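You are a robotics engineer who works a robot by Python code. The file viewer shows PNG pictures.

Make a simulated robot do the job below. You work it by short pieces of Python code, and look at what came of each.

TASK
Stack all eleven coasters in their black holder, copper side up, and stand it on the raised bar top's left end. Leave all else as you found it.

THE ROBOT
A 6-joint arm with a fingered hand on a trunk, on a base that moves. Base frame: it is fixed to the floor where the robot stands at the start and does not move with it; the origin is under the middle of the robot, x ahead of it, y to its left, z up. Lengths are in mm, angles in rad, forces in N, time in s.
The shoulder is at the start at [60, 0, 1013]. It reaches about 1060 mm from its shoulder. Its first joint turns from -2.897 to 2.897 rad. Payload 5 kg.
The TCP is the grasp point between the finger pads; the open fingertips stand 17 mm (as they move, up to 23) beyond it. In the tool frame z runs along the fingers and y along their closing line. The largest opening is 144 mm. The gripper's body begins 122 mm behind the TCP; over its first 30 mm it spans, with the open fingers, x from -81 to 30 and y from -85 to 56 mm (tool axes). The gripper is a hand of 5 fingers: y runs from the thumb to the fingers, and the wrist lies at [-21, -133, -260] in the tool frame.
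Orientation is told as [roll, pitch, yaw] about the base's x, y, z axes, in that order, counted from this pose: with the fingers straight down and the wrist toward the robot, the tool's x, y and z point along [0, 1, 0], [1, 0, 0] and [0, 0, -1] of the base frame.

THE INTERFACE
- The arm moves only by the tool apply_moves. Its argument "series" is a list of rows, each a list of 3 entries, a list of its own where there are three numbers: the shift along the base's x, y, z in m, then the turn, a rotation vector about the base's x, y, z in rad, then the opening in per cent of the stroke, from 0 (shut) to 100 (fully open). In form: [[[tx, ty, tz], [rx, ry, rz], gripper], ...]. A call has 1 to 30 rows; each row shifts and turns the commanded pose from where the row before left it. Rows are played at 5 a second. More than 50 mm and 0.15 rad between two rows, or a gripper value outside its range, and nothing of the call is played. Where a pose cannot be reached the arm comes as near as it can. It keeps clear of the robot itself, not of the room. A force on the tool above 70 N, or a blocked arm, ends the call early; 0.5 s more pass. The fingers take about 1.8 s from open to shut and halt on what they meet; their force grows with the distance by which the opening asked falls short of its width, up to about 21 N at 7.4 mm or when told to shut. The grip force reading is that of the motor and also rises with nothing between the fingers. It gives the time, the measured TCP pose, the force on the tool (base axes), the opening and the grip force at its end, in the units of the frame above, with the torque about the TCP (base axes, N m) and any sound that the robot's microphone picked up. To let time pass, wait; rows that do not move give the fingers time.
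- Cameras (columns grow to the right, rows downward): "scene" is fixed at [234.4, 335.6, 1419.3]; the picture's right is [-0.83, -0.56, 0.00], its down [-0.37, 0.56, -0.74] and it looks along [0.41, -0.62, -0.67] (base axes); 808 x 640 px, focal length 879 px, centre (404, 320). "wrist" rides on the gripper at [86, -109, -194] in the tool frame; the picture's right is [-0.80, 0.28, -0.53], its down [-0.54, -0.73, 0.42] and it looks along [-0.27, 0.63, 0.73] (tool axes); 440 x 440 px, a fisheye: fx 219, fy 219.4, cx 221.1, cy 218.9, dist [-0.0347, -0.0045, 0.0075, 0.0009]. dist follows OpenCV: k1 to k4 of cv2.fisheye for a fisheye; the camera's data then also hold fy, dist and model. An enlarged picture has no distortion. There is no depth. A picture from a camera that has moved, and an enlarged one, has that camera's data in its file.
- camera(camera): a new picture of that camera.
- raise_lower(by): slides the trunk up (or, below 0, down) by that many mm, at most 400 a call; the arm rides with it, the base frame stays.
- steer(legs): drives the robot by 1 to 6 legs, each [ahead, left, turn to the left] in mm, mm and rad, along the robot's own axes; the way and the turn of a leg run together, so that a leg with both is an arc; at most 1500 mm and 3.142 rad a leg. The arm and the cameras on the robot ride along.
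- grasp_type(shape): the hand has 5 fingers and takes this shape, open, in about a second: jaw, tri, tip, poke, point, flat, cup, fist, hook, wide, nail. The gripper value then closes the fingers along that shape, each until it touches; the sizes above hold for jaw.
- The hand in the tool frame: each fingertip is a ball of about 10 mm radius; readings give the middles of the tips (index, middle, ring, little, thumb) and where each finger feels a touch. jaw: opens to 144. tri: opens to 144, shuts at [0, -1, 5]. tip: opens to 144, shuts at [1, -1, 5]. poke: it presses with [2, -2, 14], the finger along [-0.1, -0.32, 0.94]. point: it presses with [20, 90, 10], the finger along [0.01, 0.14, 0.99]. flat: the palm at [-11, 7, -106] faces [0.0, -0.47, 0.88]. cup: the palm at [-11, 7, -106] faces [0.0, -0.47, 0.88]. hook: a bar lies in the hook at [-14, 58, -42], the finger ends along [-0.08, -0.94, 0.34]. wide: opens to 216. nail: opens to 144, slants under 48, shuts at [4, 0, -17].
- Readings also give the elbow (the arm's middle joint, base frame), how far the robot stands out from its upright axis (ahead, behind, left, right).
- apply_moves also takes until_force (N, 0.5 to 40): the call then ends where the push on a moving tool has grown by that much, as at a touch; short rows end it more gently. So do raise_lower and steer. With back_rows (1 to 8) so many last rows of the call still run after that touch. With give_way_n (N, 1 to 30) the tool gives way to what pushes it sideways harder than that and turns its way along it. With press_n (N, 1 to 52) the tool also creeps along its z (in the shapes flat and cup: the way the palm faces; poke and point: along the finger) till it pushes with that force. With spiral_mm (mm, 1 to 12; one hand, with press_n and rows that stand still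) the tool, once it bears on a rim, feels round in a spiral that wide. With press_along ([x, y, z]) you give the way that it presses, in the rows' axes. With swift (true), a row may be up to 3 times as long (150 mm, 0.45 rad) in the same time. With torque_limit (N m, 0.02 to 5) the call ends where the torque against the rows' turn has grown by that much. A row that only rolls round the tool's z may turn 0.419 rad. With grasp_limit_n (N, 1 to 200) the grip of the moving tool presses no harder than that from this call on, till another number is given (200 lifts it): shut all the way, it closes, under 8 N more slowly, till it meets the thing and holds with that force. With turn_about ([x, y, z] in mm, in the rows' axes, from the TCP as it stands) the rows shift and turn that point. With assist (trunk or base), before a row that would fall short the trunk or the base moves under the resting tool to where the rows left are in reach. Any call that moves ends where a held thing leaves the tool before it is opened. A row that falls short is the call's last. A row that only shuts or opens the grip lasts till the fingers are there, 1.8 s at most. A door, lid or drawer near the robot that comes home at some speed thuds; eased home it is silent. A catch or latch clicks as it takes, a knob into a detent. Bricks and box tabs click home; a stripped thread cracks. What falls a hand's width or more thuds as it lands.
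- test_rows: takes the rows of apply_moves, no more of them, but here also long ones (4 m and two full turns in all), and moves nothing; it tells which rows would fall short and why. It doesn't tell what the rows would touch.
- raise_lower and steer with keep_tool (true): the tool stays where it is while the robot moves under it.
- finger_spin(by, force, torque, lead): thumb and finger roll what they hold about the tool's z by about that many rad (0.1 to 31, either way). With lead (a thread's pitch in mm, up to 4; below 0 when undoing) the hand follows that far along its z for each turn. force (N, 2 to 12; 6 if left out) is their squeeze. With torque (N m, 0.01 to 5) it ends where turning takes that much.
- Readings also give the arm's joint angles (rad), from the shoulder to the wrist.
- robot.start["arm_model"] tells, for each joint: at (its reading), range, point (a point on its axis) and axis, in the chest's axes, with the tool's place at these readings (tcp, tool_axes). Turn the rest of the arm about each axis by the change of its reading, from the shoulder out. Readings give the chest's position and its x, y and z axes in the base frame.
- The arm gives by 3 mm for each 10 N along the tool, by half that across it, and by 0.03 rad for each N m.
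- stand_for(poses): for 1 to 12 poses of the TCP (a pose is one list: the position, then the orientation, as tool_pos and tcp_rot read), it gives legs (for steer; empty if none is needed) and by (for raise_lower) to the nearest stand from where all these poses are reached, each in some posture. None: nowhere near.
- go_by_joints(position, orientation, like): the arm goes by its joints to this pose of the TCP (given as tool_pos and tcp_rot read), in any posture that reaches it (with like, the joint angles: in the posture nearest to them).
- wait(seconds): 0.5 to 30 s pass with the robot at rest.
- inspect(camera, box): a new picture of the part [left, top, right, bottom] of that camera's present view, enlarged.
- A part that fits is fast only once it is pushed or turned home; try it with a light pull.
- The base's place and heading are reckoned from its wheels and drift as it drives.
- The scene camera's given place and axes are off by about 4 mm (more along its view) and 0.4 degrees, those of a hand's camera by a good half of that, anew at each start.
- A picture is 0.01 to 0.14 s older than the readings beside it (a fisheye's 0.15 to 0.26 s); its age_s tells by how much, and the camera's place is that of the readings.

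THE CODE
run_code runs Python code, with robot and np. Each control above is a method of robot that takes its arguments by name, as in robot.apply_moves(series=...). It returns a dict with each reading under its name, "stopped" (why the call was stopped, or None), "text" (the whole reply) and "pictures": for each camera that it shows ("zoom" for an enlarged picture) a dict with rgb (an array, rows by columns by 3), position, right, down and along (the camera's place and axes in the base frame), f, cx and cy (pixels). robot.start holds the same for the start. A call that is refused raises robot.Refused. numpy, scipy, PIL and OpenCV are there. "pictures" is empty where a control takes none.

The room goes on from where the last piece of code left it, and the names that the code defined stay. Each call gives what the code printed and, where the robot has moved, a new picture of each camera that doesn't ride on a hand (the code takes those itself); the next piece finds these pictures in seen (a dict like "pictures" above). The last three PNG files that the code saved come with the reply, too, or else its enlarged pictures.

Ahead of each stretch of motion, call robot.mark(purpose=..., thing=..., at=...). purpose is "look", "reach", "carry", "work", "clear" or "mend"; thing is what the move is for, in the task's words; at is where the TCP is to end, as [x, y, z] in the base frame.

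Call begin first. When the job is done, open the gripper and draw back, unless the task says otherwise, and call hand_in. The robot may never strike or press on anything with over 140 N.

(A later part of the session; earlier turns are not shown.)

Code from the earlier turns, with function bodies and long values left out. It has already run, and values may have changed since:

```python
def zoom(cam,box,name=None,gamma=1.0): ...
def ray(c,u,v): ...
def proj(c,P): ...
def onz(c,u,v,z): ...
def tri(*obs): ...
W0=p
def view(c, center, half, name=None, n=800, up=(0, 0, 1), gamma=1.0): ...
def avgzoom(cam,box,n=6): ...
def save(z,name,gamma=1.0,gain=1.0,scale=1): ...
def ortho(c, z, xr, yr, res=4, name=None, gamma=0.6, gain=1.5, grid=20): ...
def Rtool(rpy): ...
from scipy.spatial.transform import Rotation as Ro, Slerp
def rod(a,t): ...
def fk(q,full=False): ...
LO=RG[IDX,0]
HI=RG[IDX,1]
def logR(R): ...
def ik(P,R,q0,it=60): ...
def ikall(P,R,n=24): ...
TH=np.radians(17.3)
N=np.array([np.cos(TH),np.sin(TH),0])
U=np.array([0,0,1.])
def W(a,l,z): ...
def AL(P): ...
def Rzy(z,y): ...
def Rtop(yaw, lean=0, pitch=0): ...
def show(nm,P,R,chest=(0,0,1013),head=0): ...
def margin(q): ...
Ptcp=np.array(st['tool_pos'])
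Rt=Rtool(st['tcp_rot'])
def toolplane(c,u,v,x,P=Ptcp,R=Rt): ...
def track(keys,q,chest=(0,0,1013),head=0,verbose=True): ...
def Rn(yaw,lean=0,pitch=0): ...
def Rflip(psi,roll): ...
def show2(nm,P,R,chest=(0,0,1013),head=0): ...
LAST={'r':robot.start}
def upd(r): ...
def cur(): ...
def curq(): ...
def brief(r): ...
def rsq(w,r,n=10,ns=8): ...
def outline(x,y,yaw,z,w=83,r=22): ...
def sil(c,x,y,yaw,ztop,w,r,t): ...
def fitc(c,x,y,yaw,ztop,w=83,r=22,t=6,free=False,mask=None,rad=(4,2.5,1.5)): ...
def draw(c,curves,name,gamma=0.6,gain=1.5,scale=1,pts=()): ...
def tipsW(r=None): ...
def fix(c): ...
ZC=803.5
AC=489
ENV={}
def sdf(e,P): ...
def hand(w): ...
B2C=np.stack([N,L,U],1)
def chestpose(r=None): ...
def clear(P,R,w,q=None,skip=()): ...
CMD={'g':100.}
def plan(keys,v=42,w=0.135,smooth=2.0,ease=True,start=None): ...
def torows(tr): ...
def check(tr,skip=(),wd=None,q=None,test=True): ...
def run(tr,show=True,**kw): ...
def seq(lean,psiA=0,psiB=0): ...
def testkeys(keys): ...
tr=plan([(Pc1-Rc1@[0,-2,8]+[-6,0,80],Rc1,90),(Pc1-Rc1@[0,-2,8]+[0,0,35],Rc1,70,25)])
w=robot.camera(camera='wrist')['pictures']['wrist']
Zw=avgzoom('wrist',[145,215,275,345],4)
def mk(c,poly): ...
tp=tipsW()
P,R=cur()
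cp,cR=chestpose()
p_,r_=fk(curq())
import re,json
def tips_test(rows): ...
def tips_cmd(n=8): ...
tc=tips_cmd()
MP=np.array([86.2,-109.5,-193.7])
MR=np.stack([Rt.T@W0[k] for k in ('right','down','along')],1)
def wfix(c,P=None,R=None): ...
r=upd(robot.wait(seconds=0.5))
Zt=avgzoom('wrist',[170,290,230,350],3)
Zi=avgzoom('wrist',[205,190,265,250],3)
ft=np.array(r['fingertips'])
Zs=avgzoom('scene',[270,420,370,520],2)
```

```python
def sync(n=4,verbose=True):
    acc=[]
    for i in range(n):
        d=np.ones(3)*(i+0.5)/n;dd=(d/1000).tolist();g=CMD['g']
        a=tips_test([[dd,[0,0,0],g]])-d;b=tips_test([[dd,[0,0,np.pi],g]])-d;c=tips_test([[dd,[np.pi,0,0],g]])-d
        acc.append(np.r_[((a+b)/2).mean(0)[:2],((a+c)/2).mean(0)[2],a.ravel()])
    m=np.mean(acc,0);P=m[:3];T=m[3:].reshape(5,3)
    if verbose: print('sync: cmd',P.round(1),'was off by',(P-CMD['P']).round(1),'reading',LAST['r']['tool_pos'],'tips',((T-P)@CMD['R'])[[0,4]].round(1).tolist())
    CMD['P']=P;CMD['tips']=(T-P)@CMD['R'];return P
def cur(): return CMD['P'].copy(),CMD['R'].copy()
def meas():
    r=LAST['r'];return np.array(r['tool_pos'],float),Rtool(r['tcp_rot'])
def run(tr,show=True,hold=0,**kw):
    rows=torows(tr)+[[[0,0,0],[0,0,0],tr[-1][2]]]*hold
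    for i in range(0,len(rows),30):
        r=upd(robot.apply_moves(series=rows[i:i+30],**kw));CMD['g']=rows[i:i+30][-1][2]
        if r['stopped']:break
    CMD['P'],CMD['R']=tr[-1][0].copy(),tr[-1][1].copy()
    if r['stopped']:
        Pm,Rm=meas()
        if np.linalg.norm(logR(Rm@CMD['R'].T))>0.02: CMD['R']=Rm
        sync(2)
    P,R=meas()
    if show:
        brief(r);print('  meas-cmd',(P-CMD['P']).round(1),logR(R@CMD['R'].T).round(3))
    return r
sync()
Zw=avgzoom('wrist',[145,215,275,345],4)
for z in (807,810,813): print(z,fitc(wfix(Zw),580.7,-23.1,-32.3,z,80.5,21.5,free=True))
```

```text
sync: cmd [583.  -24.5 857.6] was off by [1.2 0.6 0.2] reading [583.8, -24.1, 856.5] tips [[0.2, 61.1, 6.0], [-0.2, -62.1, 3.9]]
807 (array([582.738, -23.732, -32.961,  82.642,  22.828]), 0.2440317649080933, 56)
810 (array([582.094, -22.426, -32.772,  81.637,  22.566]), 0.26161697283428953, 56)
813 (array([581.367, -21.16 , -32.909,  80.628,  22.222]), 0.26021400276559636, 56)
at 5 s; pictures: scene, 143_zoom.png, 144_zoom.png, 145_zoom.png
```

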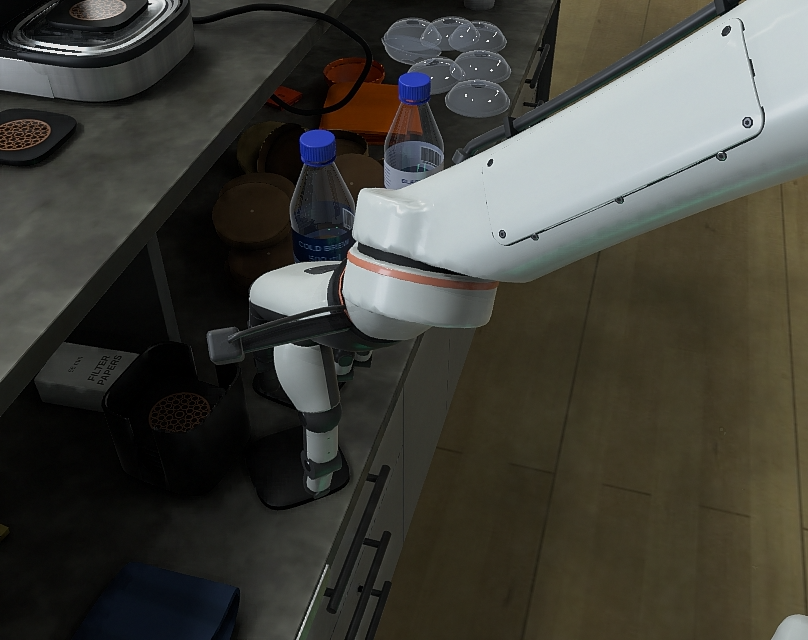

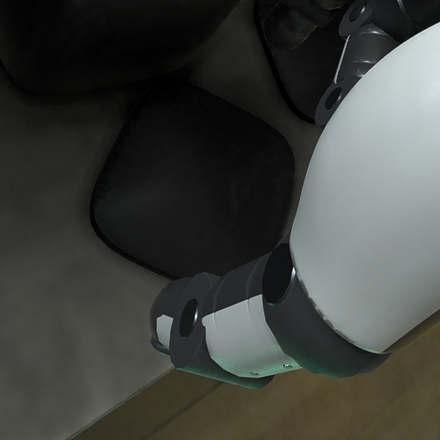

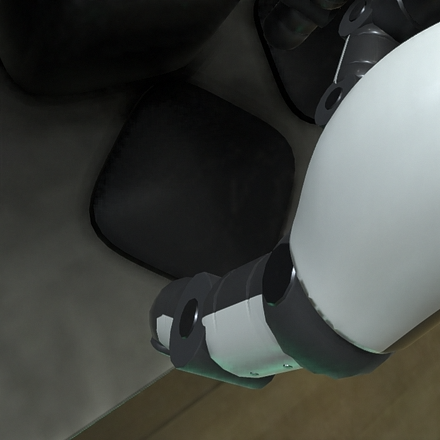

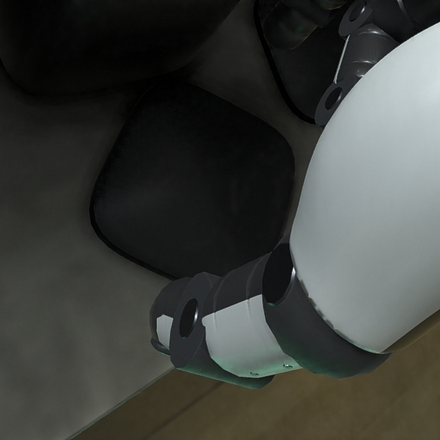

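```python
Pg=np.array([581.7,-22.3,ZC+10.3])-CMD['R']@[0,0,5]
tr=plan([(Pg+[0,0,12],CMD['R'],65,14),(Pg-[0,0,5],CMD['R'],65,3)],smooth=1);check(tr)
r=run(tr,until_force=2.0)
print(Pg,r['text'])
```

```text
rows 9 bad [] q_end [ 0.    0.13  2.32 -1.34  0.27  1.72] maxstep 0.12 min|q6| 0.27 margin 0.25
 clear {'counter': (-7.7, 'ttip', 9), 'holder': (16.6, 'itip', 1)}
 test: every row is in reach
fingertips at the last pose, as now bent (base frame): [[633.0, -55.0, 808.0], [565.0, -39.0, 877.0], [549.0, -56.0, 887.0], [538.0, -70.0, 894.0], [529.0, 11.0, 810.0]]
sync: cmd [581.4 -22.8 818. ] was off by [0.  0.1 4.3] reading [582.4, -22.8, 816.3] tips [[0.0, 57.0, 6.1], [-0.2, -58.0, 4.1]]
  stopped stopped in row 9: the force on the tool changed by as much as was asked; the commanded pose now lies on the row's line, as far along as the tool got
  clock 7.4
  tool_pos [582.4, -22.8, 816.3]
  tcp_rot [0.133, 0.004, -0.562]
  contact_force [0.4, -1.2, 2.2]
  ft_torque [0.04, 0.09, 0.03]
  width 93.2
  finger_force 0.0
  fingertips [[0.1, 56.8, 6.0], [-13.5, -5.0, -67.0], [-34.5, -9.7, -79.0], [-52.2, -12.3, -87.9], [0.0, -58.6, 3.6]]
  joint angles [0.002, 0.126, 0.0, 2.311, -1.29, 0.281, 1.672]
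  chest position [0.3, 0.8, 1012.5]
  touch [None, None, None, None, [-8.1, -63.6, 16.0]]
  joints allow a turn about the tool's z of [3.491, -0.175]
  stopped in row 9 the force on the tool changed by as much as was asked; the commanded pose now lies on the row's line, as far along as the tool got
  AL [ 549.3 -195.   816.3]
  meas-cmd [ 1.   0.  -1.8] [-0.003  0.007  0.002]
[581.328 -22.888 818.751] clock: 7.4
tool_pos: [582.4, -22.8, 816.3]
tcp_rot: [0.133, 0.004, -0.562]
contact_force: [0.4, -1.2, 2.2]
ft_torque: [0.04, 0.09, 0.03]
width: 93.2
finger_force: 0.0
shape: tip
fingertips: [[0.1, 56.8, 6.0], [-13.5, -5.0, -67.0], [-34.5, -9.7, -79.0], [-52.2, -12.3, -87.9], [0.0, -58.6, 3.6]]
touch: [-, -, -, -, [-8.1, -63.6, 16.0]]
joint angles: [0.002, 0.126, 0.0, 2.311, -1.29, 0.281, 1.672]
elbow: [141.8, -0.9, 1360.4]
joints allow a turn about the tool's z of: [3.491, -0.175]
trunk travel left (down, up): [-422.0, 168.0]
robot x, y, heading: [-1.8, 0.8, -0.004]
stands out: [656.0, 319.0, 319.0, 319.0]
chest position: [0.3, 0.8, 1012.5]
chest axes: [[1.0, 0.0, -0.0006], [0.0, 1.0, -0.0003], [0.0006, 0.0003, 1.0]]
stopped in row 9: the force on the tool changed by as much as was asked; the commanded pose now lies on the row's line, as far along as the tool got
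at 7 s; pictures: scene
```

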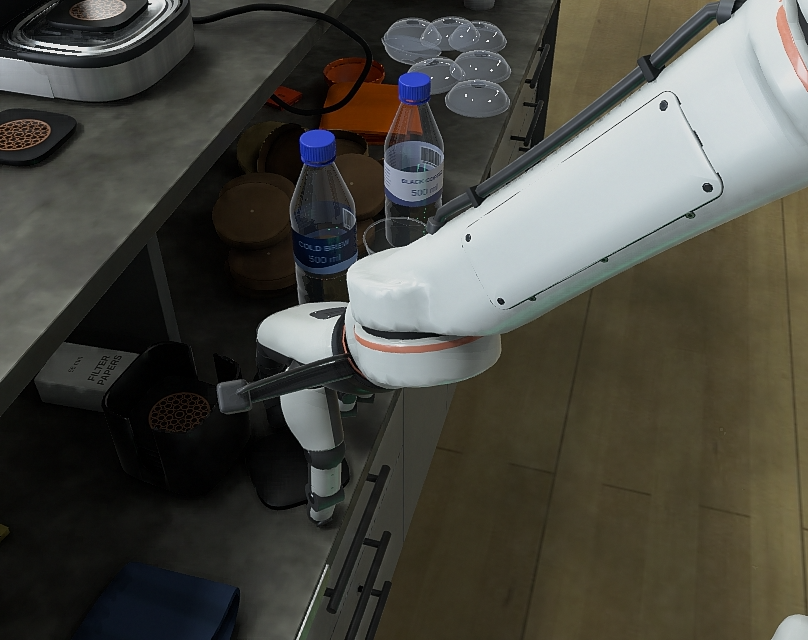

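```python
def grip(g,n=1,**kw):
    r=upd(robot.apply_moves(series=[[[0,0,0],[0,0,0],g]]*n,**kw));CMD['g']=g;return r
r=grip(0,1,grasp_limit_n=7);brief(r)
Zw=avgzoom('wrist',[145,205,285,345],3)
tp=tipsW()
draw(Zw,[],'z1.png',0.55,2,2,[(tp[0],9.5),(tp[4],11)])
Zs=avgzoom('scene',[240,430,370,540],2);save(Zs,'z2.png',0.6,1.5)
```

```text
stopped None
  clock 8.2
  tool_pos [582.6, -22.4, 816.6]
  tcp_rot [0.136, 0.002, -0.561]
  contact_force [-0.3, -0.3, 4.6]
  ft_torque [0.04, 0.2, 0.01]
  width 78.9
  finger_force 0.0
  fingertips [[0.3, 48.1, 6.3], [-13.5, -5.0, -67.0], [-34.5, -9.7, -79.0], [-52.2, -12.3, -87.9], [0.5, -51.7, 4.4]]
  joint angles [0.0, 0.126, 0.0, 2.311, -1.293, 0.283, 1.677]
  chest position [0.1, 0.9, 1012.6]
  mean force [-0.73, -0.17, 2.6]
  touch [[-6.9, 48.1, 13.6], None, None, None, [-8.6, -55.3, 16.3]]
  joints allow a turn about the tool's z of [3.491, -0.175]
  AL [ 549.6 -194.6  816.6]
at 8 s; pictures: scene, z1.png, z2.png
```

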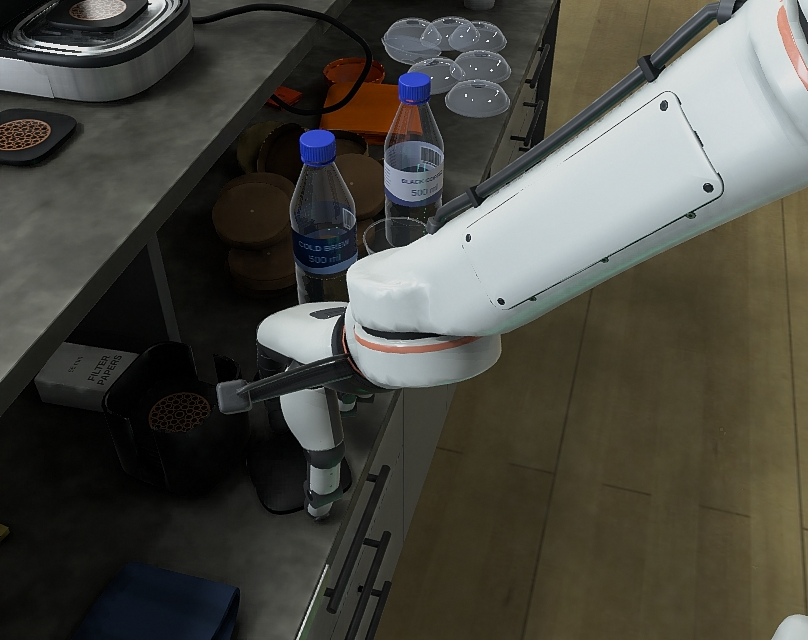

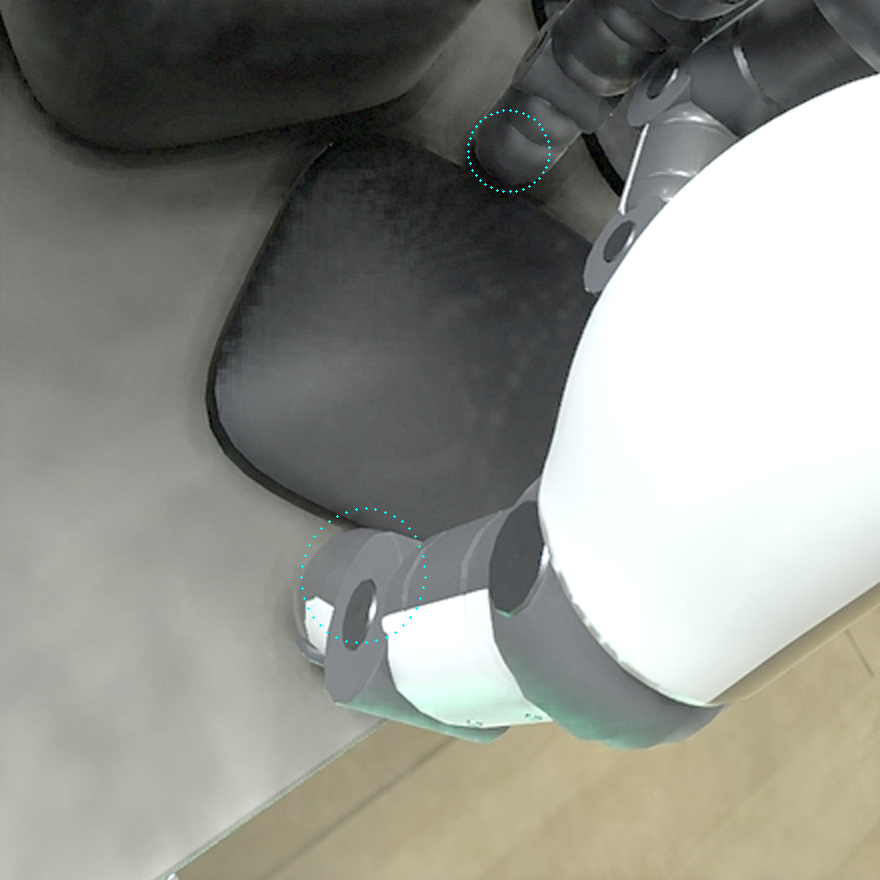

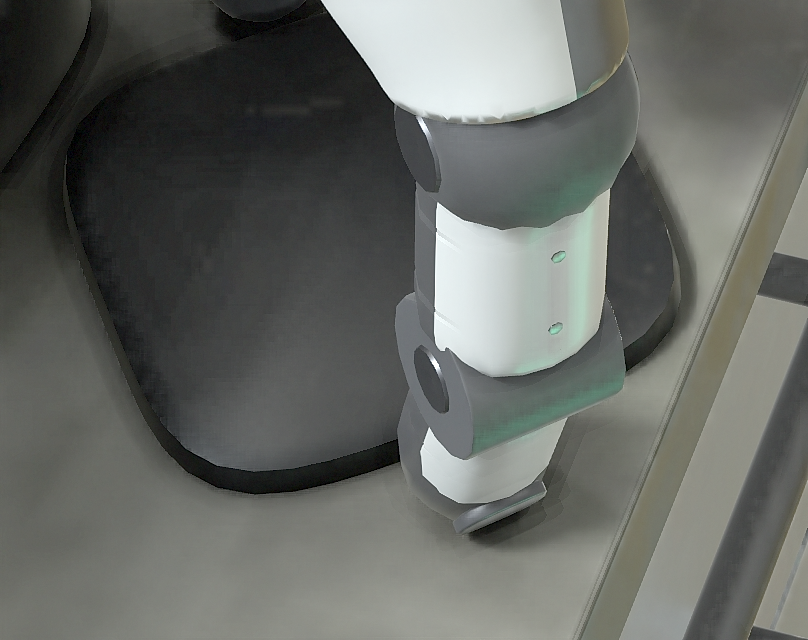

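```python
r=grip(0,3);brief(r)
Zw=avgzoom('wrist',[145,205,285,345],3)
tp=tipsW()
draw(Zw,[],'z1.png',0.55,2,2,[(tp[0],9.5),(tp[4],11)])
Zs=avgzoom('scene',[240,430,370,540],2);save(Zs,'z2.png',0.6,1.5)
```

```text
stopped None
  clock 9.3
  tool_pos [582.4, -22.3, 816.9]
  tcp_rot [0.136, 0.002, -0.561]
  contact_force [0.1, -0.1, 4.5]
  ft_torque [0.09, 0.13, 0.0]
  width 74.3
  finger_force 4.5
  fingertips [[0.1, 44.9, 5.1], [-12.8, -5.8, -76.8], [-35.5, -10.6, -87.3], [-51.9, -9.7, -94.9], [-0.4, -51.0, 3.7]]
  joint angles [0.0, 0.126, 0.0, 2.309, -1.29, 0.283, 1.672]
  chest position [0.2, 0.9, 1012.6]
  mean force [-0.57, 0.14, 4.15]
  touch [[-1.6, 38.7, 10.1], None, None, None, [-3.8, -48.0, 13.3]]
  joints allow a turn about the tool's z of [3.491, -0.175]
  AL [ 549.4 -194.5  816.9]
at 9 s; pictures: scene, z1.png, z2.png
```

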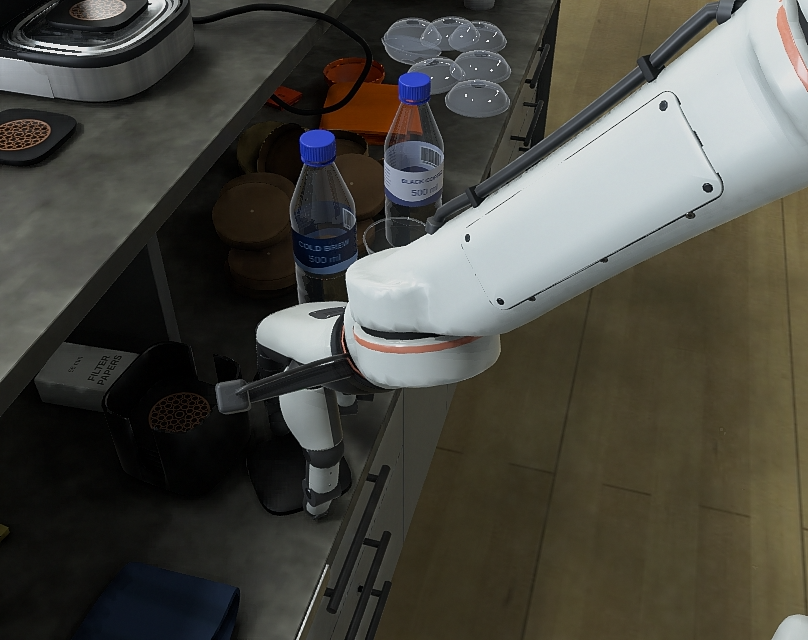

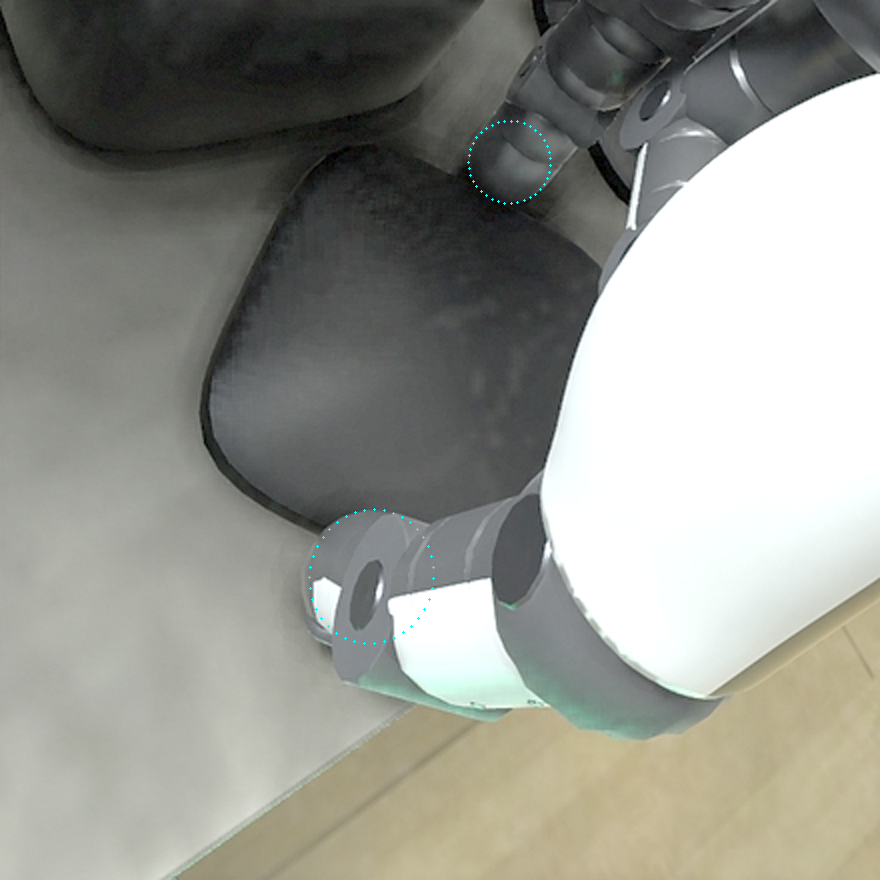

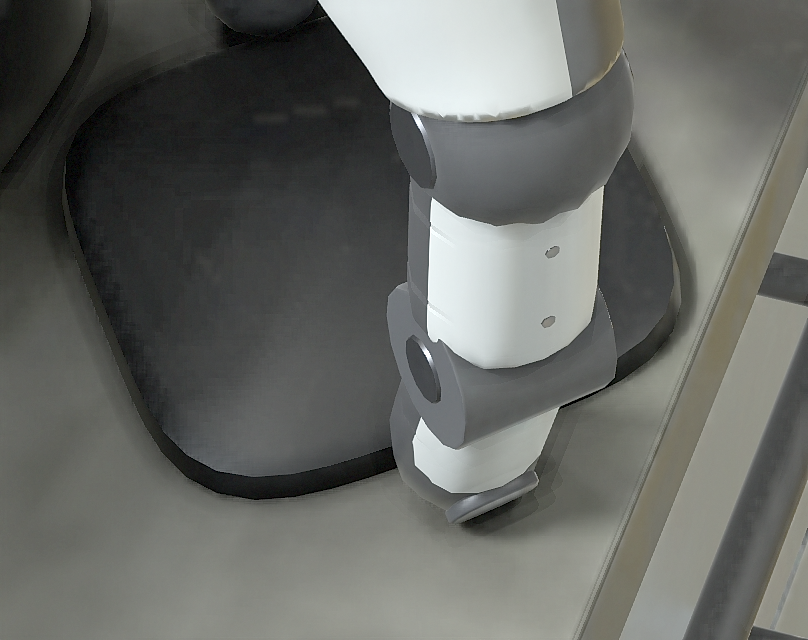

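```python
ls=-90
robot.mark(purpose='carry',thing='black-side-up coaster, to the bar top edge for turning over',at=W(679,ls,1041).round().tolist())
P,R=cur()
tr=plan([(P+[0,0,8],R,0,4),(P+W(-4,0,25),R,0,9)],smooth=1)
r=run(tr,hold=1)
Zw=avgzoom('wrist',[145,205,285,345],3)
tp=tipsW()
draw(Zw,[],'z1.png',0.55,2,2,[(tp[0],9.5),(tp[4],11)])
Zs=avgzoom('scene',[240,410,370,520],2);save(Zs,'z2.png',0.6,1.5)
```

```text
sync: cmd [580.7 -23.4 828.2] was off by [  3.2   0.6 -14.8] reading [581.2, -22.9, 825.6] tips [[0.4, 24.9, 6.9], [0.7, -28.3, 5.4]]
  stopped stopped in row 4: the held thing left the tool; the commanded pose is now the measured one
  clock 10.6
  tool_pos [581.2, -22.9, 825.6]
  tcp_rot [0.137, 0.0, -0.562]
  contact_force [-0.3, 1.1, -0.2]
  ft_torque [0.01, 0.02, 0.0]
  width 46.2
  finger_force 7.1
  fingertips [[1.0, 27.2, 4.2], [-12.3, -3.8, -82.5], [-35.8, -6.5, -92.1], [-53.9, -7.7, -99.4], [1.3, -31.2, 3.2]]
  joint angles [0.002, 0.101, 0.0, 2.311, -1.22, 0.291, 1.593]
  chest position [0.3, 0.9, 1012.5]
  joints allow a turn about the tool's z of [3.491, -4.363]
  stopped in row 4 the held thing left the tool; the commanded pose is now the measured one
  AL [ 548.1 -194.7  825.6]
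  meas-cmd [ 0.5  0.5 -2.6] [-0.002  0.001  0.002]
at 12 s; pictures: scene, z1.png, z2.png
```

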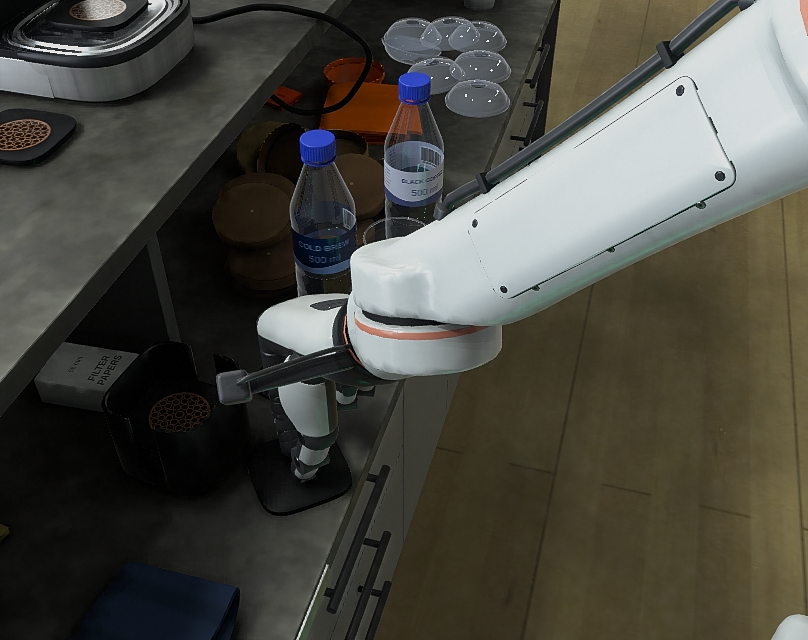

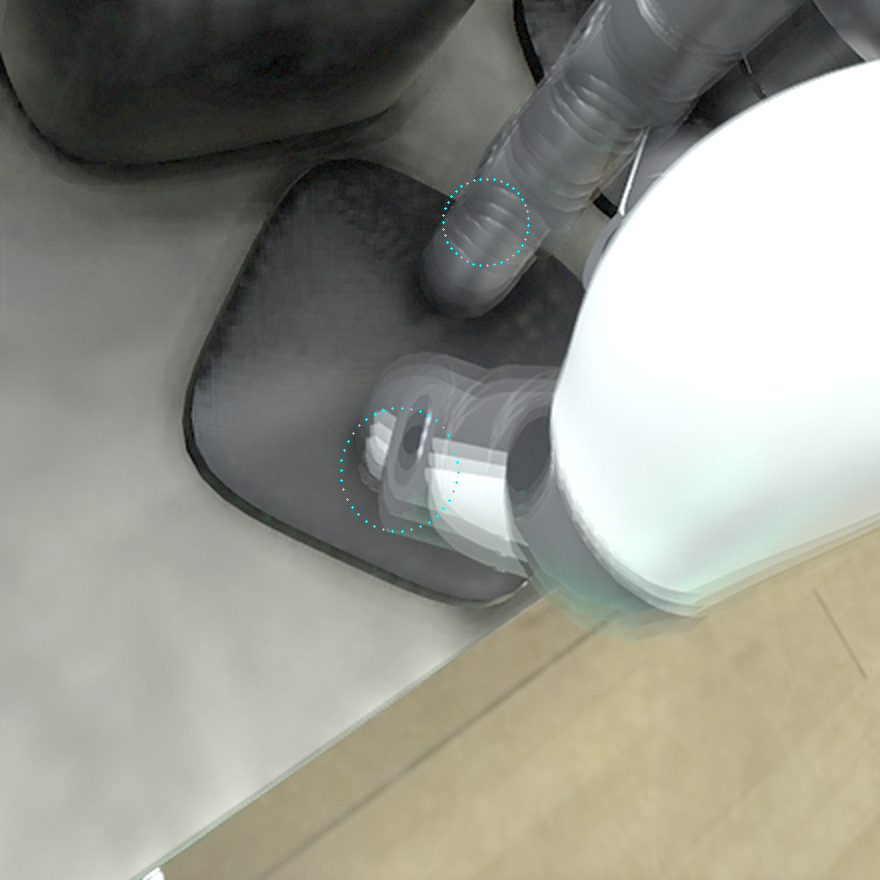

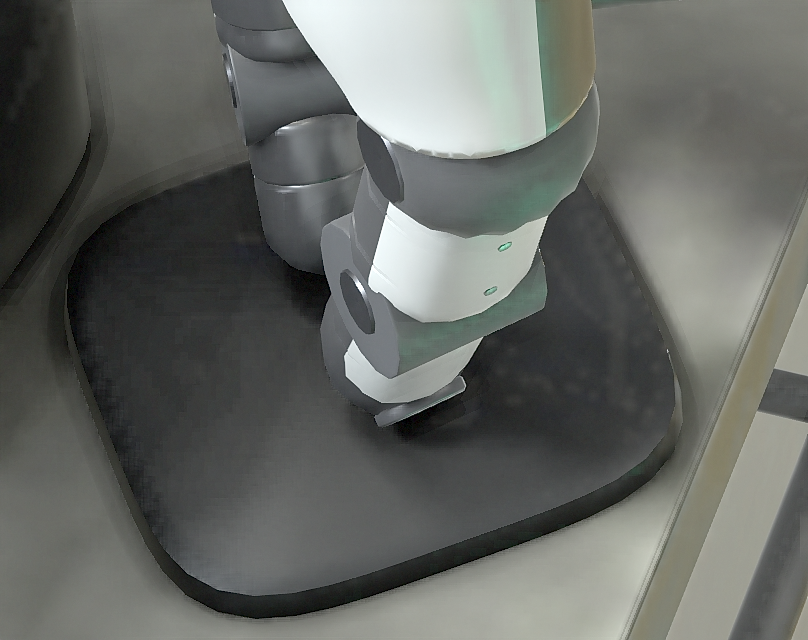

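```python
ZC=801.0;ENV['counter']=('box',(AC,-1500,0),(1100,1500,ZC))
def Rlow(psi,e=15,roll=0):
    # thumb right, index side down, fingers pointing e deg below level along heading psi; roll about the heading (deg, + = left side up)
    d=rod(U,np.radians(psi))@N
    return rod(d,np.radians(roll))@Rn(psi+90,90-e)
for ch in (1013,1100,1180):
    print('chest',ch)
    c=(0,0,ch)
    show2(' c1 -50',W(546,-192,812),Rlow(-50),c)
    show2(' c1 -10',W(548,-170,812),Rlow(-10),c)
    show2(' c2 -10',W(583,-300,812),Rlow(-10),c)
    show2(' edge TR',W(700,-90,1036),Rlow(0),c)
    show2(' edge B',W(650,-90,1090),Rlow(0,15,-90),c)
    show2(' edge TL',W(700,-90,1036),Rn(-90,-85),c)
    show2(' ins',W(650,-189,892),Rlow(-6),c)
    show2(' c4',W(842,-120,1036),Rlow(0),c)
    show2(' c5',W(835,-461,1083),Rlow(0),c)
print(Rlow(0,0,-90).T@B2C)
```

```text
chest 1013
 c1 -50 
 c1 -10 [0.52 0.54 2.41 1.33 1.57 1.45] | [ 0.52  0.54  2.41 -0.89 -1.57 -0.76]
 c2 -10 [0.66 0.69 2.04 1.13 1.59 1.68] | [ 0.66  0.69  2.04 -1.07 -1.59 -0.52]
 edge TR [0.18 0.19 2.07 1.32 1.31 2.27] | [ 0.18  0.19  2.07 -1.1  -1.31 -0.14]
 edge B [-0.35 -0.22  2.24  2.38 -0.38  1.11]
 edge TL [-0.46  0.23  2.3  -2.56  1.29 -2.47] | [-0.46  0.23  2.3   1.3  -1.29  1.39]
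 ins [0.39 0.46 2.15 1.32 1.46 1.85] | [ 0.39  0.46  2.15 -0.98 -1.46 -0.45]
 c4 [0.11 0.54 1.56 1.3  1.22 2.47] | [ 0.11  0.54  1.56 -1.17 -1.22  0.  ]
 c5 
chest 1100
 c1 -50 [0.   0.83 2.52 2.43 1.92 1.09] | [ 0.    0.83  2.52  0.53 -1.92 -0.81]
 c1 -10 [0.52 0.83 2.3  1.35 1.63 1.25] | [ 0.52  0.83  2.3  -0.82 -1.63 -0.92]
 c2 -10 [0.66 0.92 1.95 1.16 1.6  1.54] | [ 0.66  0.92  1.95 -1.03 -1.6  -0.66]
 edge TR [0.18 0.35 2.11 1.4  1.35 2.03] | [ 0.18  0.35  2.11 -0.98 -1.35 -0.35]
 edge B [-0.35 -0.09  2.36 -1.75  0.28 -1.34] | [-0.35 -0.09  2.36  1.54 -0.28  1.94]
 edge TL [-0.46  0.46  2.29 -2.69  1.46 -2.35] | [-0.46  0.46  2.29  1.29 -1.46  1.64]
 ins [0.39 0.68 2.1  1.36 1.5  1.65] | [ 0.39  0.68  2.1  -0.91 -1.5  -0.61]
 c4 [0.11 0.66 1.6  1.39 1.25 2.28] | [ 0.11  0.66  1.6  -1.07 -1.25 -0.18]
 c5 
chest 1180
 c1 -50 [0.   1.11 2.35 2.34 2.08 0.99] | [ 0.    1.11  2.35  0.61 -2.08 -0.73]
 c1 -10 [0.52 1.08 2.16 1.35 1.66 1.14] | [ 0.52  1.08  2.16 -0.79 -1.66 -1.  ]
 c2 -10 [0.66 1.13 1.82 1.18 1.6  1.45] | [ 0.66  1.13  1.82 -1.01 -1.6  -0.74]
 edge TR [0.18 0.54 2.1  1.45 1.4  1.83] | [ 0.18  0.54  2.1  -0.89 -1.4  -0.52]
 edge B [-0.35  0.09  2.41 -2.48  0.41 -0.65] | [-0.35  0.09  2.41  0.87 -0.41  2.7 ]
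 edge TL [-0.46  0.69  2.22 -2.79  1.6  -2.27] | [-0.46  0.69  2.22  1.31 -1.6   1.83]
 ins [0.39 0.9  2.01 1.38 1.54 1.51] | [ 0.39  0.9   2.01 -0.86 -1.54 -0.73]
 c4 [0.11 0.8  1.59 1.45 1.28 2.12] | [ 0.11  0.8   1.59 -0.99 -1.28 -0.31]
 c5 
[[-0. -1. -0.]
 [ 0.  0. -1.]
 [ 1. -0.  0.]]
at 12 s; pictures: none, as the robot has not moved
```

```python
CH={'cp':None}
def chestpose(r=None):
    if CH['cp'] is not None: return CH['cp'],CH.get('cR',np.eye(3))
    r=r or LAST['r'];return np.array(r['chest position'],float),np.array(r['chest axes'],float).T
def ikW(P,R,q,it=60):
    cp,cR=chestpose();return ik(cR.T@(P-cp),cR.T@R,q,it)
def fkW(q):
    cp,cR=chestpose();p,r=fk(q);return cR@p+cp,cR@r
def ikpos(P,q):
    cp,cR=chestpose();P=cR.T@(P-cp);q=q.copy()
    for i in range(40):
        p,r,pts,axs=fk(q,True);e=P-p
        if np.linalg.norm(e)<0.02:return q,True
        J=np.cross(axs,p-pts).T[:,:3];d=np.linalg.solve(J.T@J+50*np.eye(3),J.T@e);m=np.abs(d).max()
        q[:3]+=d*min(1,0.2/m);q=np.clip(q,LO,HI)
    return q,False
def planq(keys,v=42,w=0.135,jw=0.22,smooth=2.0,start=None,q0=None,g0=None):
    # key: dict(P,R,g,v,seed) ; with seed the wrist joints go straight to the posture nearest the seed
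    P0_,R0_=start or cur();q,_=ikW(P0_,R0_,curq() if q0 is None else q0);g=CMD['g'] if g0 is None else g0
    Qs=[np.r_[q,g]];cost=[0.];Pa,Ra=P0_,R0_;Pp,Rp=P0_,R0_
    for ki,k in enumerate(keys):
        P=np.array(k['P'],float);R=k['R'];g1=k.get('g',g);rv=logR(R@Ra.T);vv=k.get('v',v);ww=k.get('w',w)
        n=int(max(np.linalg.norm(P-Pa)/8,np.linalg.norm(rv)/0.03))+1;qa=q.copy();ok_=True
        if 'seed' in k:
            qb,ok=ikW(P,R,np.array(k['seed'],float),100);ok_&=ok
        for s in np.arange(1,n+1)/n:
            if 'seed' in k:
                qq=q.copy();qq[3:]=qa[3:]+(qb[3:]-qa[3:])*s;qn,ok=ikpos(Pa+(P-Pa)*s,qq)
            else: qn,ok=ikW(Pa+(P-Pa)*s,Ro.from_rotvec(rv*s).as_matrix()@Ra,q,30)
            ok_&=ok;pp,rr=fkW(qn)
            cost.append(cost[-1]+max(np.linalg.norm(pp-Pp)/vv,np.linalg.norm(logR(rr@Rp.T))/ww,np.abs(qn-q).max()/jw,abs(g1-g)/n/12,1e-6))
            q=qn;Pp,Rp=pp,rr;Qs.append(np.r_[q,g+(g1-g)*s])
        if not ok_: print('  key',ki,'NOT REACHED',q.round(2))
        Pa,Ra,g=P,R,g1
    sub=20;Qs=np.array(Qs);t=np.linspace(0,cost[-1],max(2,int(np.ceil(cost[-1]*sub))+1))
    X=np.stack([np.interp(t,cost,Qs[:,j]) for j in range(7)],1);m=max(1,int(smooth*sub))
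    X=np.r_[np.repeat(X[:1],m-1,0),X,np.repeat(X[-1:],m-1,0)]
    X=np.stack([np.convolve(X[:,j],np.ones(m)/m,'valid') for j in range(7)],1)
    nr=int(np.ceil((len(X)-1)/sub));X=X[np.round(np.linspace(0,len(X)-1,nr+1)).astype(int)]
    tr=[fkW(x[:6])+(float(x[6]),) for x in X]
    tr[0]=(P0_,R0_,tr[0][2])
    if ok_: tr[-1]=(Pa,Ra,float(g))
    return tr,X[:,:6]
def checkq(tr,Q,skip=(),wd=None,test=True,verbose=False):
    worst={}
    for i,((P,R,g),q) in enumerate(zip(tr,Q)):
        for k,d in clear(P,R,wd or max(g*1.44,5),q,skip).items():
            if k not in worst or d[0]<worst[k][0]:worst[k]=d+(i,)
        if verbose: print('   ',i,AL(P),q.round(2),'z',(R[:,2]@B2C).round(2),'y',(R[:,1]@B2C).round(2))
    rows=torows(tr)
    print('rows',len(rows),'rot %.2f'%sum(np.linalg.norm(x[1]) for x in rows),'max step %.0f mm %.3f rad'%(max(np.linalg.norm(x[0]) for x in rows)*1000,max(np.linalg.norm(x[1]) for x in rows)),'q_end',Q[-1].round(2),'margin %.2f'%min(margin(q) for q in Q),'min|q6| %.2f'%np.abs(Q[:,4]).min())
    print(' clear',{k:d for k,d in sorted(worst.items(),key=lambda a:a[1][0]) if d[0]<40})
    if test: print(' test:',robot.test_rows(series=rows[:30])['text'].split('\n')[0][:500])
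Zs=avgzoom('scene',[230,420,380,540],2)
f=fitc(fix(Zs),580,-20,-32,807,81.5,22);print(f)
Zw=avgzoom('wrist',[145,205,285,345],3);f=fitc(wfix(Zw),580,-20,-32,807,82.3,22.5);print(f,AL([*f[0][:2],807]))
draw(wfix(Zw),[sil(wfix(Zw),*f[0][:3],807,*f[0][3:],6)[0]],'z1.png',0.55,2,2)
def gpose(c,psi,z0,e=15,dz=0):
    R=Rlow(psi,e,-0.9)
    return np.array([c[0],c[1],z0+10.65+dz])-R@[0,-0.8,5],R
c1=f[0][:2];psi1=f[0][2]-17.3
for up in (120,165):
    CH['cp']=np.array([0.3,0.9,1012.5+up]);P,R=cur()
    Pg,Rg=gpose(c1,psi1,ZC)
    tr,Q=planq([dict(P=Pg+[0,0,55]-15*Rg[:,2],R=Rg,g=68,seed=[0,1,2.4,0.6,-2,-0.75]),dict(P=Pg,R=Rg,g=66,v=20)],start=(P+[0,0,up],R))
    checkq(tr,Q,test=False,verbose=up>150)
CH['cp']=None
```

```text
(array([577.451, -21.271, -33.245,  81.5  ,  22.   ]), 0.3206966656506387, 57)
(array([579.408, -19.656, -33.035,  82.3  ,  22.5  ]), 0.40790764853224026, 58) [ 547.4 -191.1  807. ]
  key 0 NOT REACHED [-0.06  0.72  2.57  0.57 -1.86 -0.83]
  key 1 NOT REACHED [-0.02  0.94  2.47  0.6  -1.98 -0.79]
rows 23 rot 2.34 max step 19 mm 0.135 rad q_end [-0.02  0.94  2.47  0.6  -1.98 -0.79] margin 0.00 min|q6| 0.05
 clear {'holder': (-4.7, 'itip', 18), 'counter': (-0.5, 'itip', 23), 'cloth': (12.9, 'knuck', 23)}
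  key 0 NOT REACHED [-0.06  0.9   2.52  0.64 -2.   -0.77]
    0 [ 547.5 -195.   993.2] [ 0.    0.1   2.31 -1.2   0.29  1.57] z [ 0.11  0.09 -0.99] y [ 0.65 -0.76 -0.  ]
    1 [ 547.  -194.3  990.5] [ 0.02  0.1   2.31 -1.16  0.25  1.52] z [ 0.1   0.1  -0.99] y [ 0.67 -0.74 -0.01]
    2 [ 545.8 -192.3  982.4] [ 0.07  0.11  2.33 -1.05  0.11  1.39] z [ 0.11  0.13 -0.99] y [ 0.74 -0.67 -0.01]
    3 [ 545.1 -190.5  973.2] [ 0.13  0.13  2.35 -0.91 -0.06  1.21] z [ 0.13  0.15 -0.98] y [ 0.82 -0.58  0.02]
    4 [ 544.5 -188.9  964. ] [ 0.18  0.16  2.39 -0.77 -0.24  1.03] z [ 0.17  0.15 -0.97] y [ 0.87 -0.48  0.08]
    5 [ 543.8 -187.4  954.6] [ 0.21  0.19  2.43 -0.62 -0.42  0.84] z [ 0.22  0.12 -0.97] y [ 0.91 -0.38  0.16]
    6 [ 543.2 -186.2  945.9] [ 0.23  0.23  2.47 -0.49 -0.59  0.67] z [ 0.27  0.07 -0.96] y [ 0.92 -0.29  0.24]
    7 [ 542.6 -185.1  937.8] [ 0.24  0.27  2.5  -0.36 -0.75  0.51] z [ 0.33  0.   -0.95] y [ 0.93 -0.2   0.32]
    8 [ 541.9 -184.1  930.2] [ 0.23  0.32  2.53 -0.25 -0.89  0.36] z [ 0.37 -0.08 -0.92] y [ 0.92 -0.11  0.38]
    9 [ 541.8 -183.6  923.3] [ 0.21  0.36  2.55 -0.14 -1.03  0.22] z [ 0.41 -0.16 -0.9 ] y [ 0.91 -0.02  0.42]
    10 [ 544.7 -184.7  919.4] [ 0.19  0.41  2.56 -0.04 -1.15  0.1 ] z [ 0.45 -0.25 -0.86] y [0.89 0.07 0.45]
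    11 [ 549.4 -186.4  916.9] [ 0.16  0.46  2.57  0.05 -1.26 -0.02] z [ 0.48 -0.33 -0.81] y [0.88 0.16 0.45]
    12 [ 552.4 -186.9  913. ] [ 0.13  0.51  2.57  0.14 -1.37 -0.13] z [ 0.51 -0.41 -0.76] y [0.86 0.25 0.44]
    13 [ 552.7 -186.   907.8] [ 0.1   0.56  2.57  0.22 -1.48 -0.23] z [ 0.53 -0.48 -0.7 ] y [0.85 0.33 0.41]
    14 [ 550.7 -184.2  901.3] [ 0.07  0.62  2.57  0.3  -1.57 -0.33] z [ 0.54 -0.55 -0.63] y [0.84 0.41 0.36]
    15 [ 546.2 -181.6  893.6] [ 0.04  0.68  2.57  0.38 -1.67 -0.43] z [ 0.56 -0.61 -0.56] y [0.83 0.48 0.3 ]
    16 [ 540.7 -179.   886.1] [ 0.01  0.73  2.56  0.45 -1.76 -0.53] z [ 0.57 -0.66 -0.5 ] y [0.81 0.53 0.22]
    17 [ 537.1 -177.3  880. ] [-0.02  0.79  2.56  0.52 -1.85 -0.61] z [ 0.58 -0.7  -0.42] y [0.8  0.58 0.14]
    18 [ 536.3 -176.5  875.4] [-0.04  0.85  2.54  0.58 -1.93 -0.7 ] z [ 0.6  -0.73 -0.34] y [0.78 0.62 0.06]
    19 [ 537.  -177.1  866.1] [-0.05  0.91  2.51  0.63 -1.99 -0.75] z [ 0.61 -0.74 -0.27] y [0.77 0.63 0.  ]
    20 [ 539.3 -179.8  850.4] [-0.05  0.98  2.47  0.64 -2.03 -0.76] z [ 0.61 -0.75 -0.26] y [ 0.77  0.64 -0.02]
    21 [ 542.2 -183.3  831.9] [-0.04  1.04  2.42  0.64 -2.05 -0.75] z [ 0.61 -0.75 -0.26] y [ 0.77  0.64 -0.02]
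    22 [ 544.2 -186.   817.6] [-0.03  1.08  2.38  0.64 -2.07 -0.74] z [ 0.61 -0.75 -0.26] y [ 0.77  0.64 -0.02]
    23 [ 544.9 -186.8  812.9] [-0.02  1.1   2.37  0.64 -2.07 -0.74] z [ 0.61 -0.75 -0.26] y [ 0.77  0.64 -0.02]
rows 23 rot 2.32 max step 19 mm 0.135 rad q_end [-0.02  1.1   2.37  0.64 -2.07 -0.74] margin 0.00 min|q6| 0.06
 clear {'counter': (-0.5, 'itip', 23), 'holder': (5.8, 'itip', 23), 'cloth': (12.9, 'knuck', 23)}
at 12 s; pictures: z1.png
```

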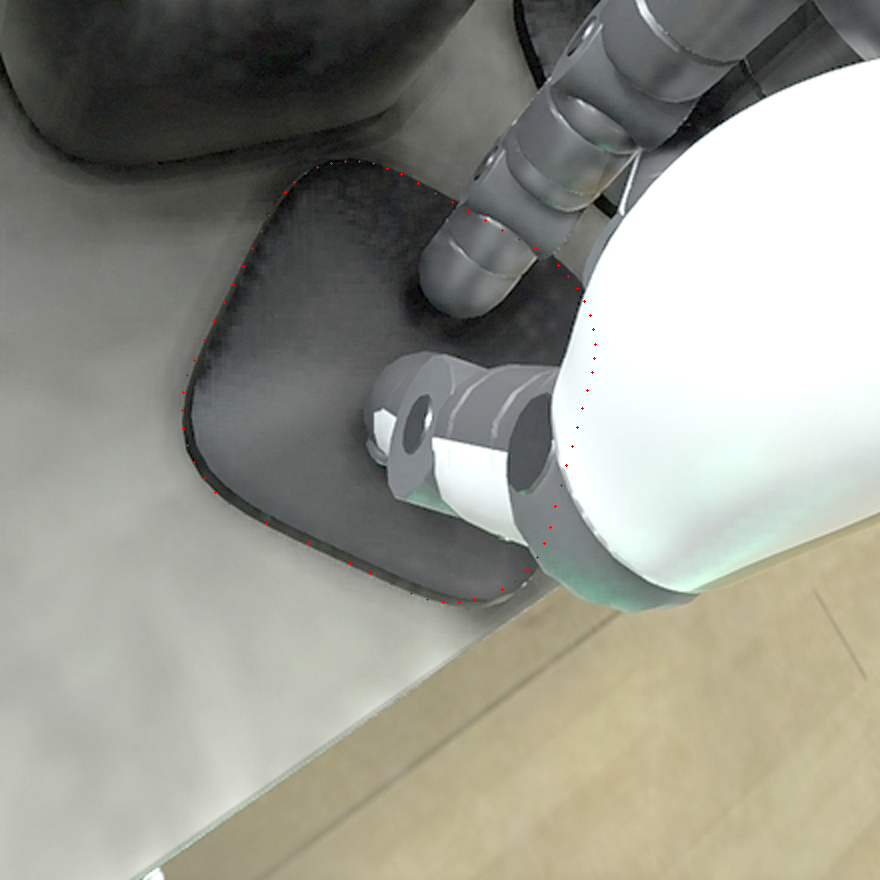

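```python
sd=[0.2,0.5,2.0,-0.8,-1.5,-0.5]
KP=[('c1',W(545,-187,812),Rlow(-50),sd),('c1up',W(530,-170,880),Rlow(-50),sd),('c2',W(578,-300,812),Rlow(-10),sd),('c2up',W(550,-295,900),Rlow(-10),sd),
    ('TR',W(695,-120,1036),Rlow(0),sd),('B',W(660,-120,1110),Rlow(0,15,-90),None),('TL',W(695,-120,1042),Rn(-90,-80),[0,0.3,2.2,-2.5,1.3,-2.3]),('ins',W(645,-189,892),Rlow(-6),sd),
    ('c4',W(837,-120,1036),Rlow(0),sd),('c3',W(823,-290,1036),Rlow(0),sd),('c5',W(830,-461,1083),Rlow(0),sd),('hold',W(580,-189,865),Rn(-6,0,5),None)]
def evalbase(a,l,hd,z,verbose=False):
    Rb=rod(U,TH+np.radians(hd));cp=W(a,l,z);out=[]
    for nm,P,R,s in KP:
        Pl=Rb.T@(P-cp);Rl=Rb.T@R
        best=None
        for s_ in ([s] if s else [[0,0.2,2.1,-1.6,-0.4,-1.5],[0,0.2,2.1,1.3,0.4,1.4],[0,0.2,2.1,0,0.5,-0.5],[0,0.2,2.1,-1.3,0.4,-1.4]]):
            s_=np.array(s_,float);s_[0]=-np.arctan2(Pl[1],Pl[0]-60)
            q,ok=ik(Pl,Rl,s_,80)
            if ok: best=q;break
        out.append((nm,best))
    if verbose:
        for nm,q in out: print('   ',nm,None if q is None else q.round(2))
    return out
for z in (1013,1100):
  for a,l in ((-60,-200),(-100,-200),(-100,-280),(-130,-250),(-60,-320),(-100,0)):
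    o=evalbase(a,l,15,z)
    print(z,a,l,' '.join('%s:%s'%(nm,'--' if q is None else '%.2f'%q[2]) for nm,q in o))
evalbase(-100,-250,15,1013,True);
```

```text
1013 -60 -200 c1:2.49 c1up:2.56 c2:2.28 c2up:2.41 TR:2.04 B:1.94 TL:1.99 ins:2.24 c4:1.53 c3:1.40 c5:0.81 hold:2.14
1013 -100 -200 c1:2.38 c1up:2.45 c2:2.18 c2up:2.31 TR:1.91 B:1.82 TL:1.87 ins:2.12 c4:1.35 c3:1.21 c5:0.37 hold:2.02
1013 -100 -280 c1:2.29 c1up:2.35 c2:2.28 c2up:2.41 TR:1.92 B:1.71 TL:1.74 ins:2.16 c4:1.36 c3:1.34 c5:0.88 hold:2.00
1013 -130 -250 c1:2.25 c1up:2.31 c2:2.17 c2up:2.30 TR:1.82 B:1.66 TL:1.69 ins:2.06 c4:1.21 c3:1.14 c5:0.37 hold:1.91
1013 -60 -320 c1:2.32 c1up:2.37 c2:2.42 c2up:2.56 TR:2.04 B:1.76 TL:1.78 ins:2.29 c4:1.53 c3:1.55 c5:1.21 hold:2.10
1013 -100 0 c1:2.38 c1up:2.48 c2:1.76 c2up:1.88 TR:1.67 B:1.89 TL:2.00 ins:1.82 c4:1.07 c3:0.29 c5:-- hold:1.86
1100 -60 -200 c1:2.37 c1up:2.49 c2:2.18 c2up:2.36 TR:2.08 B:2.05 TL:2.00 ins:2.19 c4:1.57 c3:1.44 c5:0.92 hold:2.18
1100 -100 -200 c1:2.27 c1up:2.39 c2:2.08 c2up:2.26 TR:1.95 B:1.93 TL:1.87 ins:2.07 c4:1.39 c3:1.26 c5:0.61 hold:2.05
1100 -100 -280 c1:2.19 c1up:2.28 c2:2.18 c2up:2.36 TR:1.96 B:1.82 TL:1.74 ins:2.11 c4:1.41 c3:1.38 c5:0.98 hold:2.03
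1100 -130 -250 c1:2.15 c1up:2.25 c2:2.07 c2up:2.25 TR:1.86 B:1.77 TL:1.70 ins:2.01 c4:1.26 c3:1.19 c5:0.61 hold:1.94
1100 -60 -320 c1:2.22 c1up:2.31 c2:2.31 c2up:2.50 TR:2.09 B:1.87 TL:1.79 ins:2.24 c4:1.57 c3:1.59 c5:1.29 hold:2.14
1100 -100 0 c1:2.27 c1up:2.41 c2:1.66 c2up:1.83 TR:1.71 B:2.00 TL:2.01 ins:1.78 c4:1.12 c3:0.50 c5:-- hold:1.90
    c1 [-0.17  0.57  2.33  1.08 -1.39 -1.17]
    c1up [-0.23  0.35  2.39  1.15 -1.26 -1.35]
    c2 [ 0.67  0.6   2.25 -0.57 -1.41 -0.77]
    c2up [ 0.69  0.31  2.38 -0.69 -1.3  -0.64]
    TR [ 0.3   0.3   1.92 -0.91 -0.89 -0.34]
    B [-0.15  0.18  1.76 -1.17  0.75 -2.02]
    TL [-0.22  0.5   1.79 -2.14  1.36 -2.91]
    ins [ 0.41  0.46  2.15 -0.55 -1.15 -0.69]
    c4 [ 0.29  0.66  1.36 -1.13 -0.81 -0.09]
    c3 [ 0.56  0.7   1.3  -1.22 -1.09  0.07]
    c5 [ 0.78  0.95  0.75 -1.35 -1.38  0.49]
    hold [ 0.18  0.26  2.01 -0.76  0.23  0.78]
at 12 s; pictures: none, as the robot has not moved
```

```python
robot.mark(purpose='mend',thing='black-side-up coaster that slipped, to be gripped anew with the fingers low',at=W(545,-187,812).round().tolist())
P,R=cur()
tr=plan([(P+W(-10,0,45),R,45)],smooth=1)
r=run(tr,show=False)
def leg(D,th):
    if abs(th)<1e-6: return [float(D[0]),float(D[1]),0.]
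    M=np.array([[np.sin(th),-(1-np.cos(th))],[1-np.cos(th),np.sin(th)]])/th
    return np.linalg.solve(M,D[:2]).tolist()+[float(th)]
lg=leg(W(-90,-270,0),np.radians(39.3));print(lg)
r=upd(robot.steer(legs=[lg]));print(r['text'])
```

```text
[-103.00266664288118, -271.3711566227912, 0.6859143960337715]
clock: 16.6
tool_pos: [454.0, 51.3, 871.6]
tcp_rot: [0.136, 0.0, 0.111]
contact_force: [0.2, 0.5, 0.5]
ft_torque: [-0.03, 0.02, 0.0]
width: 62.7
finger_force: 0.1
shape: tip
fingertips: [[0.0, 41.6, 5.7], [-12.3, -4.8, -67.0], [-35.1, -9.2, -79.3], [-50.4, -12.3, -88.2], [0.9, -44.6, 4.3]]
joint angles: [0.01, -0.017, 0.0, 2.309, -0.89, 0.367, 1.206]
elbow: [61.2, -225.7, 1367.3]
trunk travel left (down, up): [-422.0, 168.0]
robot x, y, heading: [-9.9, -282.9, 0.671]
stands out: [639.0, 319.0, 319.0, 319.0]
chest position: [-10.5, -282.5, 1013.9]
chest axes: [[0.782, 0.6233, -0.0007], [-0.6233, 0.782, -0.0006], [0.0002, 0.0009, 1.0]]
at 17 s; pictures: scene
```

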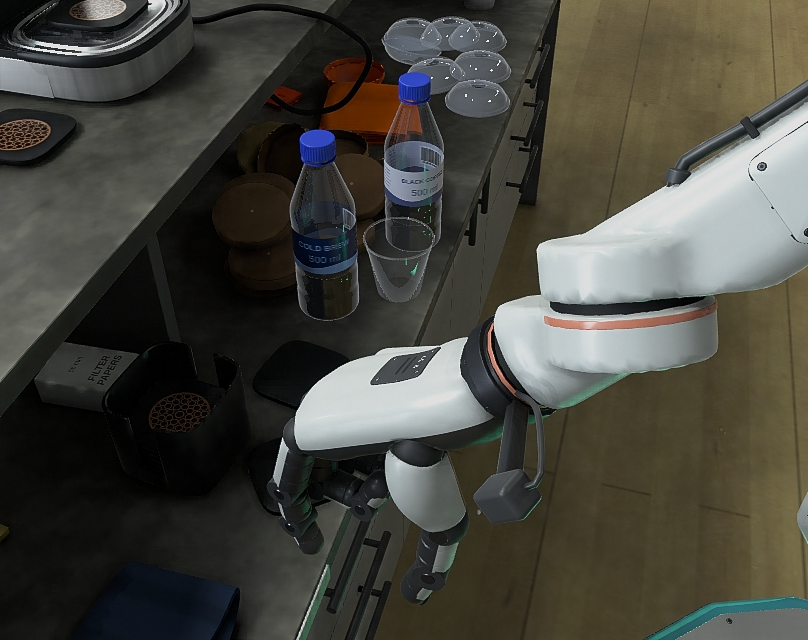

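```python
CMD['R']=rod(U,0.675)@CMD['R'];sync()
print(logR(meas()[1]@CMD['R'].T))
print({k:v for k,v in seen['scene'].items() if k!='rgb'} if 'seen' in globals() else None)
Zs=avgzoom('scene',[260,480,480,640],2);print({k:v for k,v in Zs.items() if k!='rgb'})
T=CMD['P']+CMD['tips']@CMD['R'].T
draw(fix(Zs),[],'z1.png',0.6,1.6,1,[(T[0],9.8),(T[4],11.5)])
w=avgzoom('wrist',[90,90,350,350],2)
wf=robot.camera(camera='wrist')['pictures']['wrist']
hx=W(652.5,-188,0)
draw(wfix(wf),[outline(578.5,-20.5,-33,807,82,22)[0],outline(648.5,-114,7.5,807,82,22)[0],outline(hx[0],hx[1],11.3,882,93,27)[0]],'w.png',0.55,1.5,2)
```

```text
sync: cmd [453.6  51.6 871.2] was off by [-117.5   78.    -2. ] reading [454.0, 51.3, 871.6] tips [[-0.1, 41.9, 6.0], [-0.1, -44.1, 4.0]]
[-0.004 -0.    -0.   ]
{'position': array([ 234.4,  335.6, 1419.3]), 'right': array([-0.83 , -0.557,  0.   ]), 'down': array([-0.372,  0.555, -0.744]), 'along': array([ 0.414, -0.618, -0.668]), 'f': 879.2, 'cx': 404.0, 'cy': 320.0, 'age_s': 0.109}
{'position': array([ 234.4,  335.6, 1419.3]), 'right': array([-0.83 , -0.557,  0.   ]), 'down': array([-0.372,  0.555, -0.744]), 'along': array([ 0.414, -0.618, -0.668]), 'f': 3229.0, 'cx': 528.9, 'cy': -535.3, 'age_s': 0.109}
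at 17 s; pictures: scene, z1.png, w.png
```

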